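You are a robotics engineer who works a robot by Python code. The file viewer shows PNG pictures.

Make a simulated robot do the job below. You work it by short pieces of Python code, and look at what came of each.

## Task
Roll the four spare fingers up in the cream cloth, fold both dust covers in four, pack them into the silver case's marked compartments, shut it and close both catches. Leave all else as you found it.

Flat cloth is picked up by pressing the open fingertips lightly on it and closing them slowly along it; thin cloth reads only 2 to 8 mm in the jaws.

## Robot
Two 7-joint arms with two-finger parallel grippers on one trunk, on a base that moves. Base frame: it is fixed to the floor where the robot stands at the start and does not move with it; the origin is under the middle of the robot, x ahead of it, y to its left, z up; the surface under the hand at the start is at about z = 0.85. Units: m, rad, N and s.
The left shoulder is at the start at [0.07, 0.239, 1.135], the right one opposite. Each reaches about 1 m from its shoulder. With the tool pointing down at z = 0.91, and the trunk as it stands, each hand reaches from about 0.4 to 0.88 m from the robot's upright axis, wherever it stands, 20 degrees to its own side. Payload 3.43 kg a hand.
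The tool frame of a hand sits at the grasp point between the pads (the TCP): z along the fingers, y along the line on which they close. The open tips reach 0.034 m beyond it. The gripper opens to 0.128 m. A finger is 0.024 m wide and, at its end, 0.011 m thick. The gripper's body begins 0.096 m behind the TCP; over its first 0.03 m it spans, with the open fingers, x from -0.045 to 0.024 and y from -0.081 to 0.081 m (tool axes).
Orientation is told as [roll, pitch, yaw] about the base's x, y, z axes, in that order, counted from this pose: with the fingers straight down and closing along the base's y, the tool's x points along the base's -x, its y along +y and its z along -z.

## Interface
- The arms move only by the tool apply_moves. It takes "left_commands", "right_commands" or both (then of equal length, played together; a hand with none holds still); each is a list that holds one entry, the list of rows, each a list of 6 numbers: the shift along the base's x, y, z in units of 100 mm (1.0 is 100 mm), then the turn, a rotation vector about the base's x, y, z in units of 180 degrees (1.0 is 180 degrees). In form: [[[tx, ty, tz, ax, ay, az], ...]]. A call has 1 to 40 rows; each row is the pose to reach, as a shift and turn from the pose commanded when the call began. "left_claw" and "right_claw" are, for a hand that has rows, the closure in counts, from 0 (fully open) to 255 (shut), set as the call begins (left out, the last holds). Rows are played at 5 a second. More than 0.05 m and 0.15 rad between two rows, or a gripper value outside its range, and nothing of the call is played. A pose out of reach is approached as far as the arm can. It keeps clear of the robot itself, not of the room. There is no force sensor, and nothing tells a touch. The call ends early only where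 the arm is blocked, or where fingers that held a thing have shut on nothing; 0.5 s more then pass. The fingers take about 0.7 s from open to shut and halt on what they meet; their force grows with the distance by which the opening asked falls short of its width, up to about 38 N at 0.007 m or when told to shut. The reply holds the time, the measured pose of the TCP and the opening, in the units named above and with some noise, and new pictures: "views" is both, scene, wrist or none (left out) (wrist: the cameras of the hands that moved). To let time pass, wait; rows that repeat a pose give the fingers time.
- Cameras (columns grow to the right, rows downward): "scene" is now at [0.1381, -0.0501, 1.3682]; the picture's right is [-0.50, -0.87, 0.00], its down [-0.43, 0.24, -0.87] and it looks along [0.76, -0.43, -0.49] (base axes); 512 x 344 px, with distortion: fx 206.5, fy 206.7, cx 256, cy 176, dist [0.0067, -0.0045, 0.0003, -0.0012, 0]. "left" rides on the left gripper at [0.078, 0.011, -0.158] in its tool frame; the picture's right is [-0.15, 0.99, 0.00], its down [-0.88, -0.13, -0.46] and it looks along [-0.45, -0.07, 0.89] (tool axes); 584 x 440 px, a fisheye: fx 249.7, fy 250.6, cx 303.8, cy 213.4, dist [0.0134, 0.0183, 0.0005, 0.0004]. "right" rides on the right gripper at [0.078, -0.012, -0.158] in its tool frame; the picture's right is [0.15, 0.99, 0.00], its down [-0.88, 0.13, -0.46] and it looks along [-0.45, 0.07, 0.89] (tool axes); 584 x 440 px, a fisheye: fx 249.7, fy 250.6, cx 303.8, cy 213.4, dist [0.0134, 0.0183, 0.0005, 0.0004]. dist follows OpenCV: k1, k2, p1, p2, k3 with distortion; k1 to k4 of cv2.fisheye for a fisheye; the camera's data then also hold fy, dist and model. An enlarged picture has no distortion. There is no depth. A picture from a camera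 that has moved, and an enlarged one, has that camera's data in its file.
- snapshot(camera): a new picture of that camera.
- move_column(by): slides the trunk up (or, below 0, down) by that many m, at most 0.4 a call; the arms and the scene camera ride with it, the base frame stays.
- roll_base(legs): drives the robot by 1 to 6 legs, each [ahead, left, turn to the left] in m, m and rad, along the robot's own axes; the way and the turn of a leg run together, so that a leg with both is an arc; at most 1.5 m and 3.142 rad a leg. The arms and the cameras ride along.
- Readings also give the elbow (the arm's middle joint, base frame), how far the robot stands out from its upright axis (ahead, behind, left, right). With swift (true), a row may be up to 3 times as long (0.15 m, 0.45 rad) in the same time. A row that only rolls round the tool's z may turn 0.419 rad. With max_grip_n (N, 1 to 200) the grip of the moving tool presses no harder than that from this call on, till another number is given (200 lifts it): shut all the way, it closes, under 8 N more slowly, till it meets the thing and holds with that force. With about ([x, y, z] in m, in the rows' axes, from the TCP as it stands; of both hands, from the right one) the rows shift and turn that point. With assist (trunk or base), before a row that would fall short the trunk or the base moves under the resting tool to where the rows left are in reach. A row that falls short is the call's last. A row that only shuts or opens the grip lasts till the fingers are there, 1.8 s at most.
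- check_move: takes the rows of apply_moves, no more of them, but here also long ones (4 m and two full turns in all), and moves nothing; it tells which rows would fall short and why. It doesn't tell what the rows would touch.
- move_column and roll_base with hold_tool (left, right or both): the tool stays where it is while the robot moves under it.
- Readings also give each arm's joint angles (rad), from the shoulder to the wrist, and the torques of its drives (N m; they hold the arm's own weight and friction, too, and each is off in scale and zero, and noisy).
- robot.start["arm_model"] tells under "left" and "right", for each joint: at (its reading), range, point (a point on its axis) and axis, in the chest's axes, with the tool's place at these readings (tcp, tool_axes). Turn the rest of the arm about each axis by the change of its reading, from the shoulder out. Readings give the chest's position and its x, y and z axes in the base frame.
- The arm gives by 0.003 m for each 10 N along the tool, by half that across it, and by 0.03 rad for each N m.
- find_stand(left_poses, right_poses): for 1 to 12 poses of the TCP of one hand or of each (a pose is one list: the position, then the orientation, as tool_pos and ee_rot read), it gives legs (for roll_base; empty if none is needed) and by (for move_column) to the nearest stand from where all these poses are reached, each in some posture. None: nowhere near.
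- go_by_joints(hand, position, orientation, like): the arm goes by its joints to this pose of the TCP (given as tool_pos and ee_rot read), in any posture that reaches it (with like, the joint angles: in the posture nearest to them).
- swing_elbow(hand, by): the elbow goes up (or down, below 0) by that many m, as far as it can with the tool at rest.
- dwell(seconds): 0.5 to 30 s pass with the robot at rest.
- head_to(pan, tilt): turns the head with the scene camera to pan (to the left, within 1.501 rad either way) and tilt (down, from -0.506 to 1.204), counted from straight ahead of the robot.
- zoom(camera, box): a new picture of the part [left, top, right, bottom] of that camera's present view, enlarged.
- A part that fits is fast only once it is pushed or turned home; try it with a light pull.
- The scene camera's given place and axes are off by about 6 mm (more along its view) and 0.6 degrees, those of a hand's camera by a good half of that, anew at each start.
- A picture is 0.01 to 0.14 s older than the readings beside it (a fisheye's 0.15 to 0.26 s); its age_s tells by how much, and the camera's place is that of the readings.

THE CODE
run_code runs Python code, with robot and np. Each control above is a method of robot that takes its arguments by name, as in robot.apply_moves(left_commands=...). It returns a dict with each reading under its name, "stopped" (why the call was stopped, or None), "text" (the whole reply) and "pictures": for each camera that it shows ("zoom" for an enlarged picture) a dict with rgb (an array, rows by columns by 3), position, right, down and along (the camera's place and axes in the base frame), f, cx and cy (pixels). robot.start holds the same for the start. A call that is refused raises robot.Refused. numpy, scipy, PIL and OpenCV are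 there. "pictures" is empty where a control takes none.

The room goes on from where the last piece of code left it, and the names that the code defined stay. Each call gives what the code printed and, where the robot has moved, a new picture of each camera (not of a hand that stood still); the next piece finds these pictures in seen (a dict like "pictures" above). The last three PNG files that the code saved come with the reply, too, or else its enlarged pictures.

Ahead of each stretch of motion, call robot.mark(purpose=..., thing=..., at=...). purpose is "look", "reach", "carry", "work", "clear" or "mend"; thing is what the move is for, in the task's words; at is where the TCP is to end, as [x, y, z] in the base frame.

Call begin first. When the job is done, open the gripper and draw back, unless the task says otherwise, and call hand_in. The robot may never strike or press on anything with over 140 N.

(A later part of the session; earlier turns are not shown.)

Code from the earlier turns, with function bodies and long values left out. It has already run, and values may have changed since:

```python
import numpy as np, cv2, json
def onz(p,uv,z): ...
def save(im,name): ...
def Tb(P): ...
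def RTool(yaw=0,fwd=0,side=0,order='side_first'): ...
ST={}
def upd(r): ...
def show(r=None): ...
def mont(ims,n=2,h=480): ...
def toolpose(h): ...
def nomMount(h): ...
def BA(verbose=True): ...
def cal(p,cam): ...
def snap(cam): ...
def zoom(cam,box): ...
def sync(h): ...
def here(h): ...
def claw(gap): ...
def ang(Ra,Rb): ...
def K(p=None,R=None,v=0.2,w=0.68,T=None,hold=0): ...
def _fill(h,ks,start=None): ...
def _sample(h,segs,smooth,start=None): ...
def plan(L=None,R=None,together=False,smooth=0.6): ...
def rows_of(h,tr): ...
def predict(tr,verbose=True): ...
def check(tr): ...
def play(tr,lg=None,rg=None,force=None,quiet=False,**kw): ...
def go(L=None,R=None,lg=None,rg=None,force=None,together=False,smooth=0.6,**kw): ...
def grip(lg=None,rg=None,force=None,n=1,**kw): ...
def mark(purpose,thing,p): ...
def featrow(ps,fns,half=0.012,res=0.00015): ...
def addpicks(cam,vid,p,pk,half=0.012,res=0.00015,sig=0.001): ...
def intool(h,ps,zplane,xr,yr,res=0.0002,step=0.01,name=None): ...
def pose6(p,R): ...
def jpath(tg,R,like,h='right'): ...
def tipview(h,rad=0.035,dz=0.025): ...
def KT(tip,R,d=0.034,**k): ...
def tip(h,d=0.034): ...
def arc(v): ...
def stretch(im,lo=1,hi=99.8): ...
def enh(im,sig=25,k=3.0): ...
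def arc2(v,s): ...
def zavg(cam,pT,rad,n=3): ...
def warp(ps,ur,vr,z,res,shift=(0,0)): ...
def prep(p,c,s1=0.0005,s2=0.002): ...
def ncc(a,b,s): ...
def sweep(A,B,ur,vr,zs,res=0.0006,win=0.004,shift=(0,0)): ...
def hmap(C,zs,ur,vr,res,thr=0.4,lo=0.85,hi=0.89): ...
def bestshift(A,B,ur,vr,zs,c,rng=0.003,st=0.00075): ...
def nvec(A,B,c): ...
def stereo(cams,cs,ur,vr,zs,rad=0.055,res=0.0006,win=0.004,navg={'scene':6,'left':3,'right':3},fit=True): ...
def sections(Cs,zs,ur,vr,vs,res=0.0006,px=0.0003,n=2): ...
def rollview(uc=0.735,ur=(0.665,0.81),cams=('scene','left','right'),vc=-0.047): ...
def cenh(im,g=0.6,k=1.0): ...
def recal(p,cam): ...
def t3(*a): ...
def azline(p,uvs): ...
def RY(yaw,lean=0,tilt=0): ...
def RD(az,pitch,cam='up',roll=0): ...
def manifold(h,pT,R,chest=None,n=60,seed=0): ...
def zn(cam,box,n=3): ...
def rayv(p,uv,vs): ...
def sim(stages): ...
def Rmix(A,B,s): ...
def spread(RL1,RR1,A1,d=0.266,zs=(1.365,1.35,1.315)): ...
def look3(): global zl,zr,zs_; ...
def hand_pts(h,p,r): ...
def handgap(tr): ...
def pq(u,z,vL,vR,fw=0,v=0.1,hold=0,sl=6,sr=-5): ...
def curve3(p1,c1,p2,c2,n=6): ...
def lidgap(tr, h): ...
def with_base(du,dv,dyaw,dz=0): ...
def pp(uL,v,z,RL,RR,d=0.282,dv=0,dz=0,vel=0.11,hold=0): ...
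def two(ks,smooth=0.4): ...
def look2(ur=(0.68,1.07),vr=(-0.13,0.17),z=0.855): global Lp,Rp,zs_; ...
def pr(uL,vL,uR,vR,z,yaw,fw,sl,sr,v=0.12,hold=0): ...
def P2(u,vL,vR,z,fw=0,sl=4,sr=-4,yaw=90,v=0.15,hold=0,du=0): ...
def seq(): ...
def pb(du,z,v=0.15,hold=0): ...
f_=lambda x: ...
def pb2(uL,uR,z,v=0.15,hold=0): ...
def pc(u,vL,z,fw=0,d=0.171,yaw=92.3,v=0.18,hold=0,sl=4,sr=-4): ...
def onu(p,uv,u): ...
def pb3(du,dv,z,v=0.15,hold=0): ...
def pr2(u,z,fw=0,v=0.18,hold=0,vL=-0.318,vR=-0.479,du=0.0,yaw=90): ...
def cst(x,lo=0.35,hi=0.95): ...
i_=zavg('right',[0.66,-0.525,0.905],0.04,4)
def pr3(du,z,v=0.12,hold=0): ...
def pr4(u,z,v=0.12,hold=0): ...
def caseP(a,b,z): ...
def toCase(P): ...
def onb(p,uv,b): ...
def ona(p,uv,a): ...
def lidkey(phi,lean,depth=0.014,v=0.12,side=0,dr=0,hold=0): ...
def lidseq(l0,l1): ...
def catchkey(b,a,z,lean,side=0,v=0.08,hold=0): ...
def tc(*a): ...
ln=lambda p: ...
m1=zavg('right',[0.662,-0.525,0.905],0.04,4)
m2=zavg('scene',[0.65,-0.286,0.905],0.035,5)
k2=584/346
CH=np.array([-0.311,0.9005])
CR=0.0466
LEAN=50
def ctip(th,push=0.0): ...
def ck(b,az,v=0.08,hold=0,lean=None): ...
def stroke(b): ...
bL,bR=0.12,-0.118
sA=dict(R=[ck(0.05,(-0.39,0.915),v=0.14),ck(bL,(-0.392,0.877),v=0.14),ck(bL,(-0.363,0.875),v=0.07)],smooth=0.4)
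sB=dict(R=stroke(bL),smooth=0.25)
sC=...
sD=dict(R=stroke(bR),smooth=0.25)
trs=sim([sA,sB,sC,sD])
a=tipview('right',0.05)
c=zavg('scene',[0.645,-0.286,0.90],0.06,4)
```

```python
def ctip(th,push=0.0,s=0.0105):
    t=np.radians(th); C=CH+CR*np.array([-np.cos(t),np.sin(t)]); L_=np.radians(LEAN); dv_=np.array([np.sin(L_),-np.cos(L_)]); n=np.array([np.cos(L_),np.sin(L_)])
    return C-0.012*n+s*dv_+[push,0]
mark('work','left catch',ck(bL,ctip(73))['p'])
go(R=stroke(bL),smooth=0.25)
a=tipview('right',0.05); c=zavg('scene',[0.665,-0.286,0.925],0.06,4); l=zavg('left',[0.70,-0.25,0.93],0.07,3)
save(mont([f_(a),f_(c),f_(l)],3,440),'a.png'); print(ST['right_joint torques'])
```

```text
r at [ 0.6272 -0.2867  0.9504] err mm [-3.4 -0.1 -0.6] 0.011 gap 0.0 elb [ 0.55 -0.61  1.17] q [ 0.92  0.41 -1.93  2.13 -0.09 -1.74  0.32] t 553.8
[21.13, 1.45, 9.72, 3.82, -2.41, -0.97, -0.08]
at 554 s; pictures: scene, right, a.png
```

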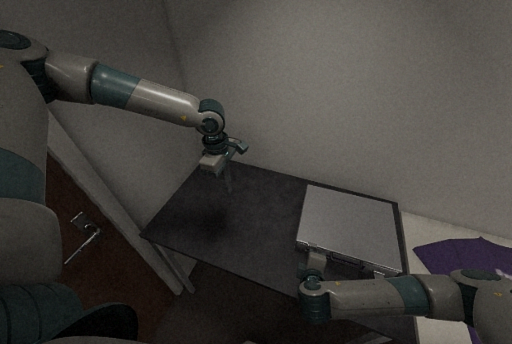

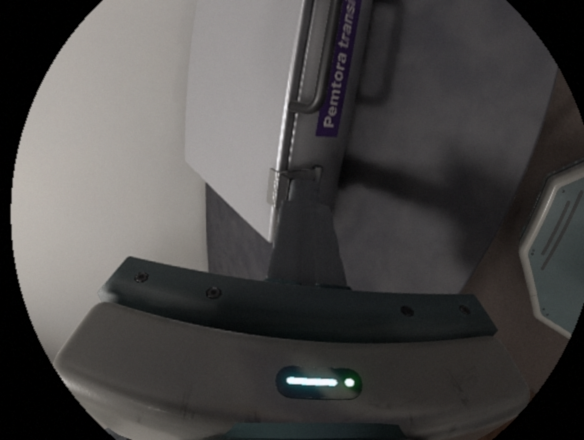

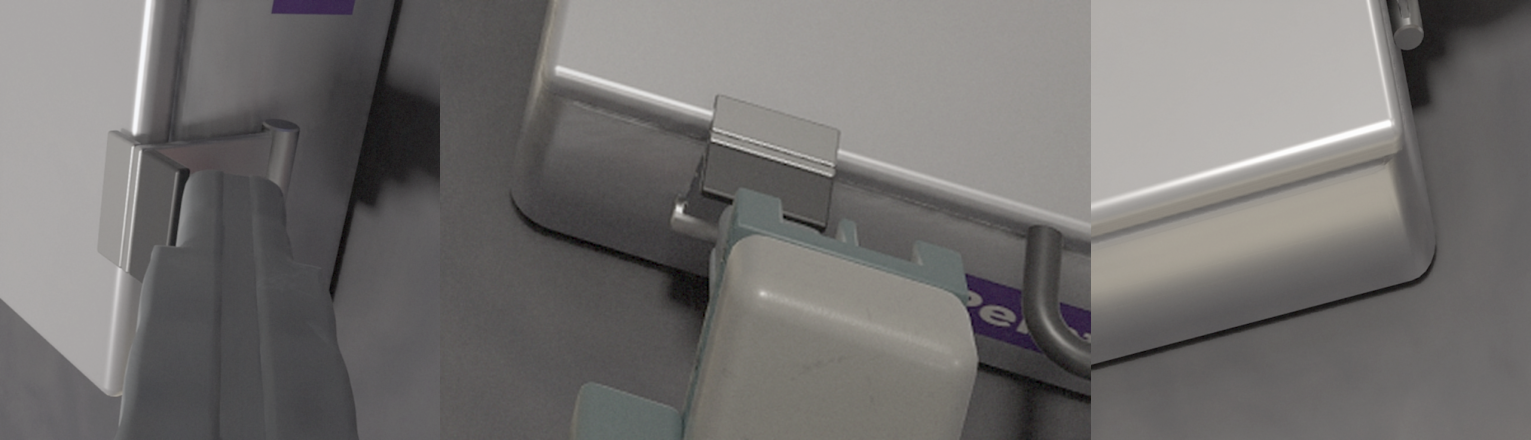

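```python
sC=dict(R=[ck(bL,(-0.36,0.925),v=0.1),ck(-0.04,(-0.395,0.905),v=0.18),ck(bR,(-0.392,0.877),v=0.14),ck(bR,(-0.362,0.875),v=0.07)],smooth=0.4)
trs=sim([sC])
print([tuple(float(x) for x in np.round(toCase(Tb(p+r_[:,2]*0.034)),3)) for p,r_ in trs[0]['right']])
mark('reach','right catch',ck(bR,(-0.362,0.875))['p'])
play(trs[0])
a=tipview('right',0.05); c=zavg('scene',[0.665,-0.286,0.925],0.05,5); c2=zavg('scene',[0.66,-0.525,0.90],0.06,4)
save(mont([f_(a),f_(c),f_(c2)],3,440),'a.png')
```

```text
0 r rows 14 err 0.000 margin 0.23(q6) elb vmax -0.61 zmin 1.16 q [ 0.73  1.   -1.91  2.14 -0.45 -1.24  0.37]
[(-0.326, 0.12, 0.929), (-0.342, 0.12, 0.927), (-0.359, 0.113, 0.924), (-0.368, 0.084, 0.921), (-0.375, 0.051, 0.916), (-0.383, 0.017, 0.912), (-0.39, -0.017, 0.908), (-0.394, -0.048, 0.902), (-0.394, -0.074, 0.893), (-0.393, -0.099, 0.884), (-0.388, -0.116, 0.877), (-0.375, -0.118, 0.876), (-0.364, -0.118, 0.875), (-0.362, -0.118, 0.875)]
r at [ 0.6012 -0.527   0.8974] err mm [-0.3 -1.   0.5] 0.004 gap 0.0 elb [ 0.44 -0.81  1.25] q [ 0.88  0.97 -2.11  2.15 -0.45 -1.3   0.47] t 557.5
at 558 s; pictures: scene, right, a.png
```

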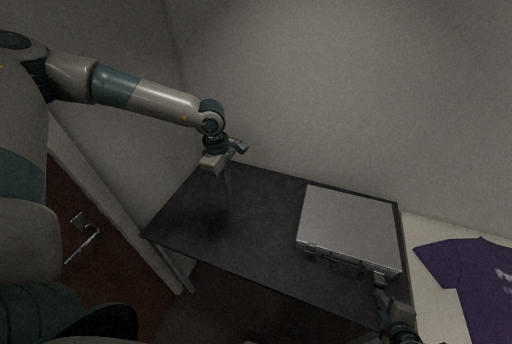

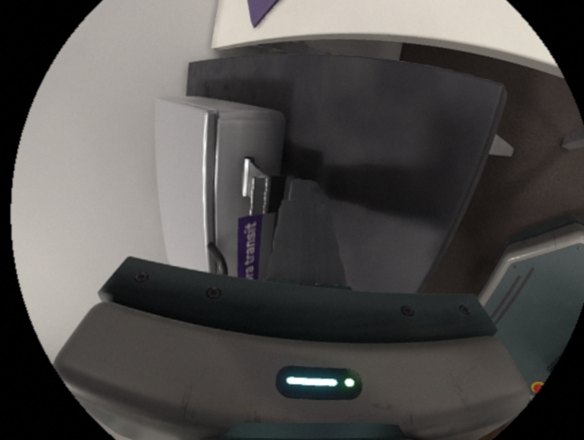

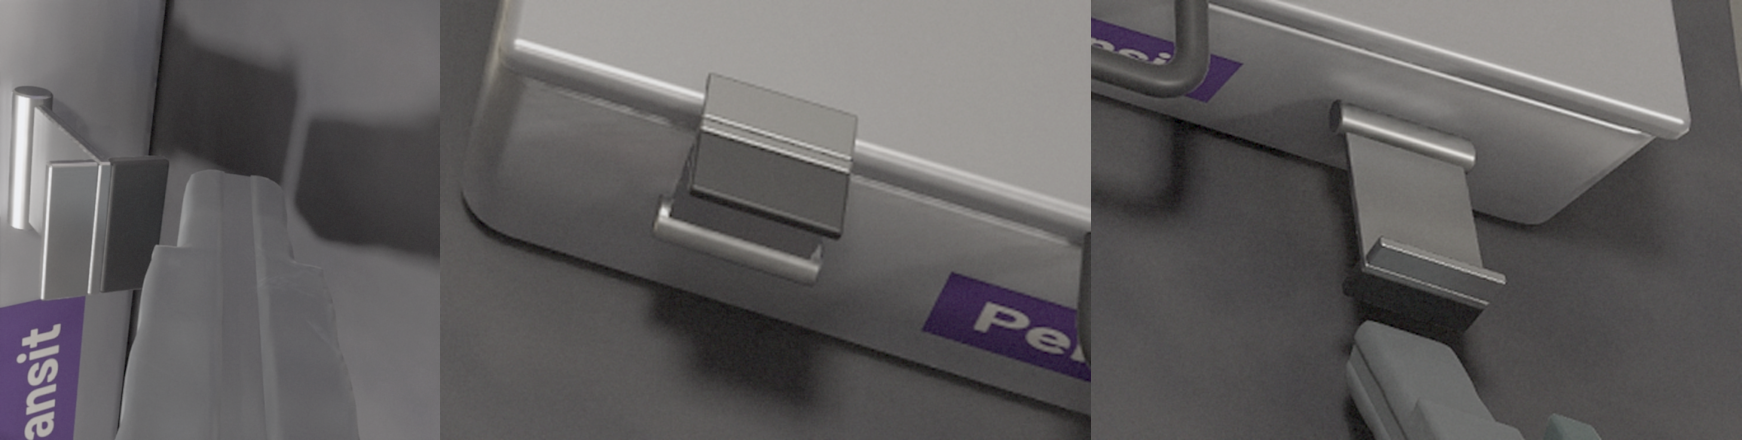

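```python
mark('work','right catch',ck(bR,ctip(73))['p'])
go(R=stroke(bR),smooth=0.25)
a=tipview('right',0.05); c2=zavg('scene',[0.675,-0.525,0.925],0.06,4)
save(mont([f_(a),f_(c2)],2,440),'a.png'); print(ST['right_joint torques'])
```

```text
r at [ 0.6373 -0.5243  0.9503] err mm [-2.9  0.1 -0.7] 0.008 gap 0.0 elb [ 0.45 -0.82  1.28] q [ 1.    1.01 -2.08  2.24 -0.3  -1.27  0.37] t 559.8
[15.91, 5.96, 8.2, 3.55, -1.9, -0.63, -0.06]
at 560 s; pictures: scene, right, a.png
```

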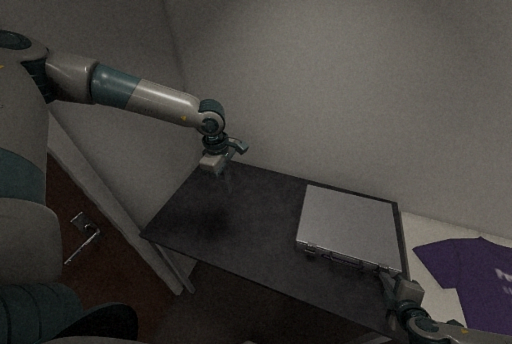

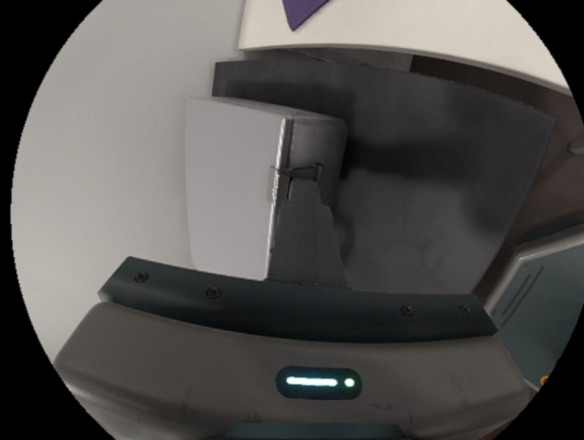

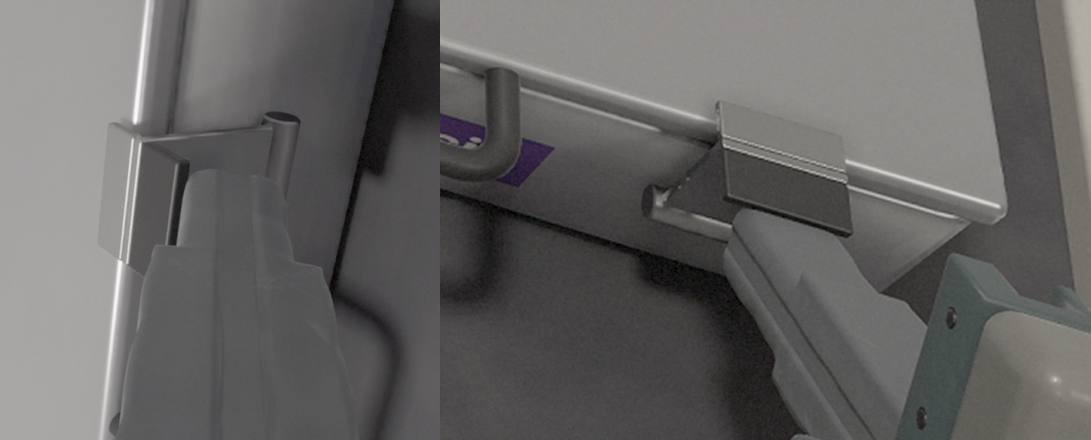

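```python
mark('clear','right catch',[0.58,-0.53,1.06])
go(R=[ck(bR,(-0.365,0.935),v=0.1)],smooth=0.3)
n1=zavg('right',[0.678,-0.525,0.925],0.04,4); n2=zavg('scene',[0.678,-0.525,0.925],0.04,5); n3=zavg('scene',[0.668,-0.286,0.925],0.04,5)
save(mont([f_(n1),f_(n2),f_(n3)],3,584)[:,:1900],'a.png'); save(f_(n3),'b.png')
```

```text
r at [ 0.5984 -0.5263  0.9573] err mm [-0.1 -0.2  0.4] 0.004 gap 0.0 elb [ 0.43 -0.83  1.28] q [ 0.96  1.04 -2.11  2.32 -0.38 -1.36  0.38] t 561.2
at 561 s; pictures: scene, right, a.png, b.png
```

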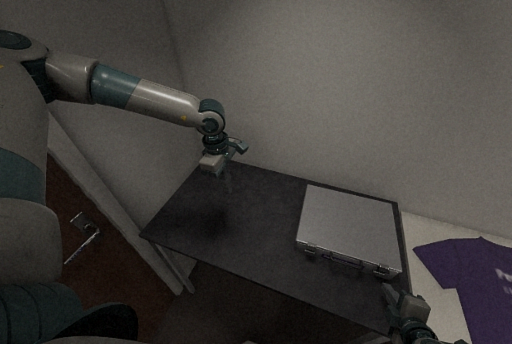

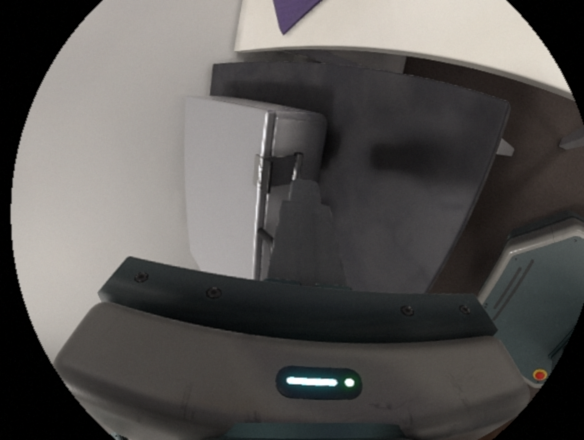

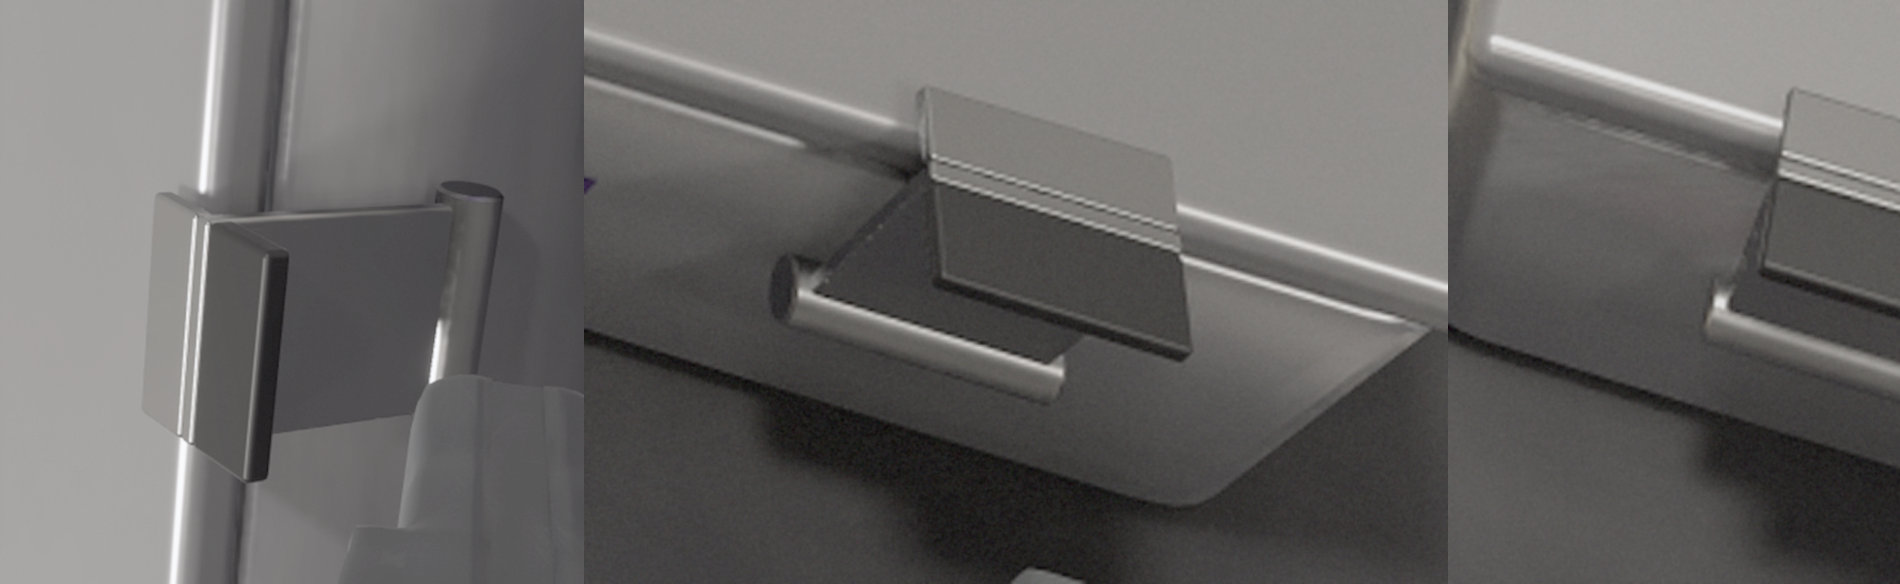

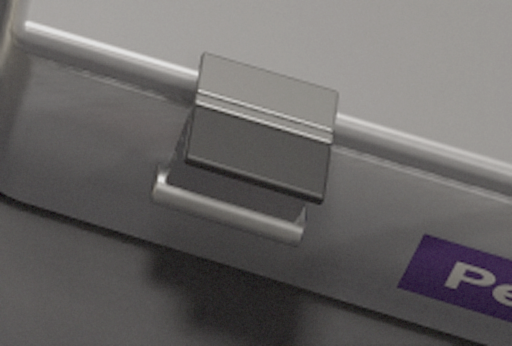

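```python
k2=584/346
def angle_from(p,h_uv,e_uv,bh,be):
    H=onb(p,h_uv,bh); E=onb(p,e_uv,be); d_=E-H; return H,E,'len %.4f'%np.hypot(d_[0],d_[2]),'deg from vertical (out +) %.1f'%np.degrees(np.arctan2(-d_[0],d_[2]))
print(angle_from(n1,(470,189),(201,213),-0.135,-0.133))
print('tri plate end R',tc((n1,(201,213)),(n2,((1178-584)/k2,240/k2))),'L',tc((n1,(186,439)),(n2,((931-584)/k2,166/k2))))
print('tri hinge R',tc((n1,(470,189)),(n2,((1058-584)/k2,375/k2))))
print('tri hook tip R',tc((n1,(160,194)),(n2,((1169-584)/k2,157/k2))),'tab R',tc((n1,(272,253)),(n2,((1187-584)/k2,350/k2))))
# left catch: same depth test from the scene view
for nm,p,pts in(('right',n2,[((931-584)/k2,166/k2),((1178-584)/k2,240/k2)]),('left',n3,[(197,99),(334,135)])):
    print(nm,[toCase(Tb(onz(p,uv,0.9445))).round(4) for uv in pts])
print('hinges',toCase(Tb(onz(n2,((786-584)/k2,288/k2),0.9005))).round(4),toCase(Tb(onz(n3,(156,186),0.9005))).round(4),toCase(Tb(onz(n3,(303,227),0.9005))).round(4))
```

```text
(array([-0.3061, -0.135 ,  0.8966]), array([-0.3044, -0.133 ,  0.9412]), 'len 0.0446', 'deg from vertical (out +) -2.2')
tri plate end R (array([-0.3082, -0.134 ,  0.9432]), array([0.0004, 0.0004])) L (array([-0.3085, -0.1025,  0.9434]), array([0.0002, 0.0002]))
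tri hinge R (array([-0.3099, -0.1362,  0.8996]), array([0.0002, 0.0002]))
tri hook tip R (array([-0.2968, -0.1337,  0.9431]), array([0.0002, 0.0002])) tab R (array([-0.3235, -0.1335,  0.9424]), array([0.0001, 0.0001]))
right [array([-0.3093, -0.1019,  0.9445]), array([-0.3093, -0.133 ,  0.9445])]
left [array([-0.3105,  0.1365,  0.9445]), array([-0.3092,  0.1052,  0.9445])]
hinges [-0.31   -0.0998  0.9005] [-0.3115  0.1385  0.9005] [-0.3105  0.1034  0.9005]
at 561 s; pictures: none, as the robot has not moved
```

```python
s=dict(L=[K(here('left'),T=0.5)],R=[KT([0.607,-0.53,0.985],RTool(92,-40,-2),v=0.12),KT([0.615,-0.55,1.07],RTool(92,-15,-4),v=0.15)],together=False)
trs=sim([s]); print(check(trs[0])[:400])
```

```text
0 l rows 9 err 0.000 margin 0.41(q3) elb vmax 0.32 zmin 1.49 q [ 1.81  0.86 -2.01  2.04 -1.51  1.21 -0.5 ]
0 r rows 9 err 0.011 margin 0.03(q4) elb vmax -0.83 zmin 1.28 q [ 1.48  1.25 -1.83  2.41  1.06 -1.22 -0.3 ]
   arms min dist 0.541  tips dist 0.579..0.586
every row is in reach
at 561 s; pictures: scene
```

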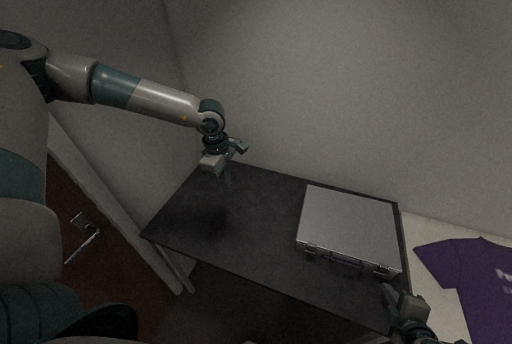

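```python
s=dict(L=[K(here('left'),T=0.5)],R=[KT([0.615,-0.53,0.985],RTool(92,-32,-2),v=0.12),KT([0.625,-0.54,1.06],RTool(92,-6,-4),v=0.15)],together=False)
trs=sim([s])
play(trs[0],lg=0.10,rg=0.10,force=200)
c=zavg('scene',[0.8,-0.39,0.92],0.25,4); Rp=zavg('right',[0.78,-0.40,0.92],0.25,3)
save(mont([f_(c),f_(Rp)],2,520),'a.png'); show()
```

```text
0 l rows 9 err 0.000 margin 0.41(q3) elb vmax 0.32 zmin 1.49 q [ 1.81  0.86 -2.01  2.04 -1.51  1.21 -0.5 ]
0 r rows 9 err 0.000 margin 0.07(q4) elb vmax -0.83 zmin 1.28 q [ 1.53  1.16 -1.85  2.27  1.27 -1.24 -0.39]
   arms min dist 0.526  tips dist 0.574..0.586
l at [0.6598 0.0327 1.1553] err mm [-0.2  0.3  1.4] 0.003 gap 0.0997 elb [0.48 0.31 1.52] q [ 1.94  0.83 -2.18  2.05 -1.47  1.09 -0.5 ] t 564.2
r at [ 0.6211 -0.5424  1.0943] err mm [-0.3 -0.   0.6] 0.002 gap 0.1 elb [ 0.45 -0.85  1.44] q [ 1.66  1.13 -2.02  2.28  1.28 -1.17 -0.36] t 564.2
l tcp [0.6598 0.0327 1.1553] gap 0.0997 q [ 1.94  0.83 -2.18  2.05 -1.47  1.09 -0.5 ] elb [0.479 0.307 1.525]
r tcp [ 0.6211 -0.5424  1.0943] gap 0.1 q [ 1.66  1.13 -2.02  2.28  1.28 -1.17 -0.36] elb [ 0.454 -0.848  1.437]
t 564.2 stopped None
at 564 s; pictures: scene, right, left, a.png
```

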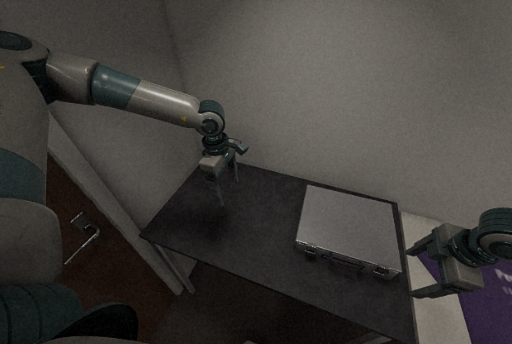

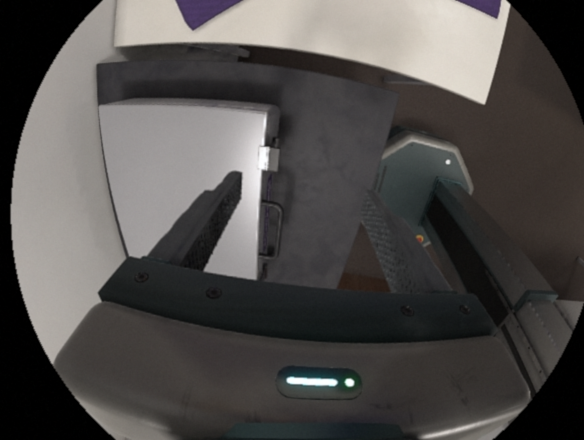

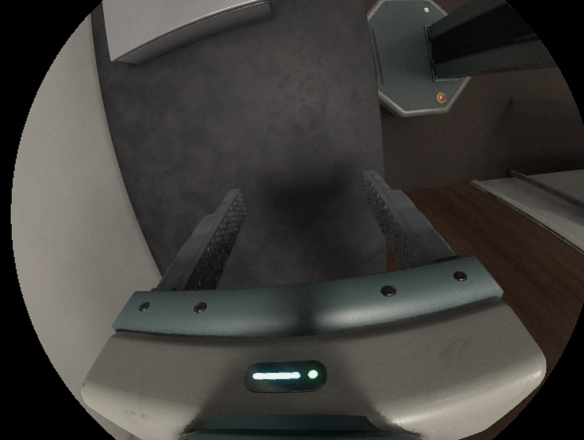

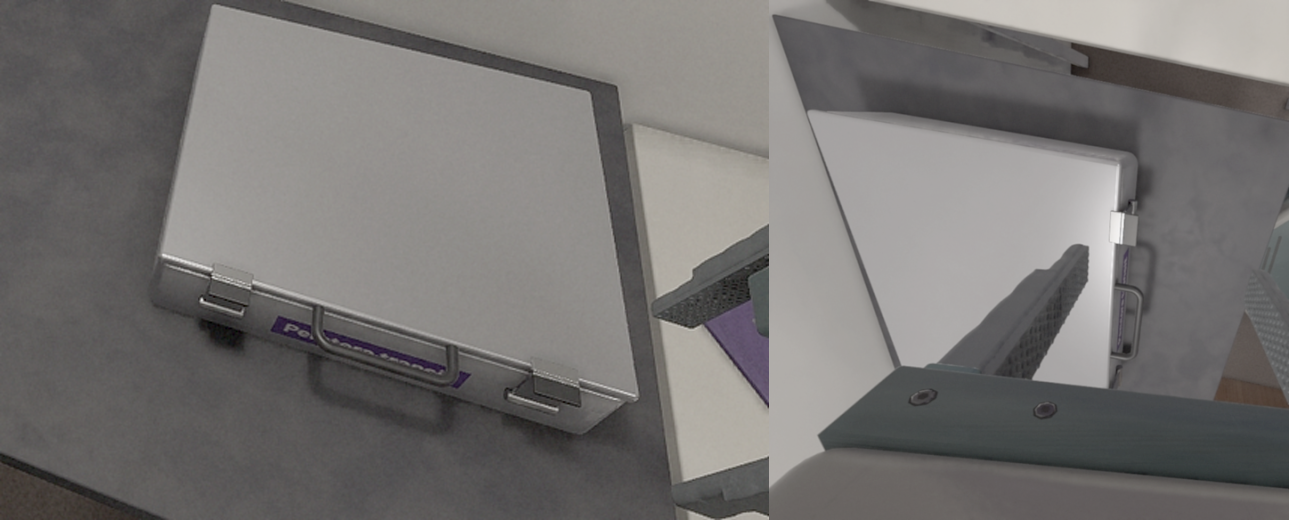

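Request:
hand_in()

```text
Handed in.
```

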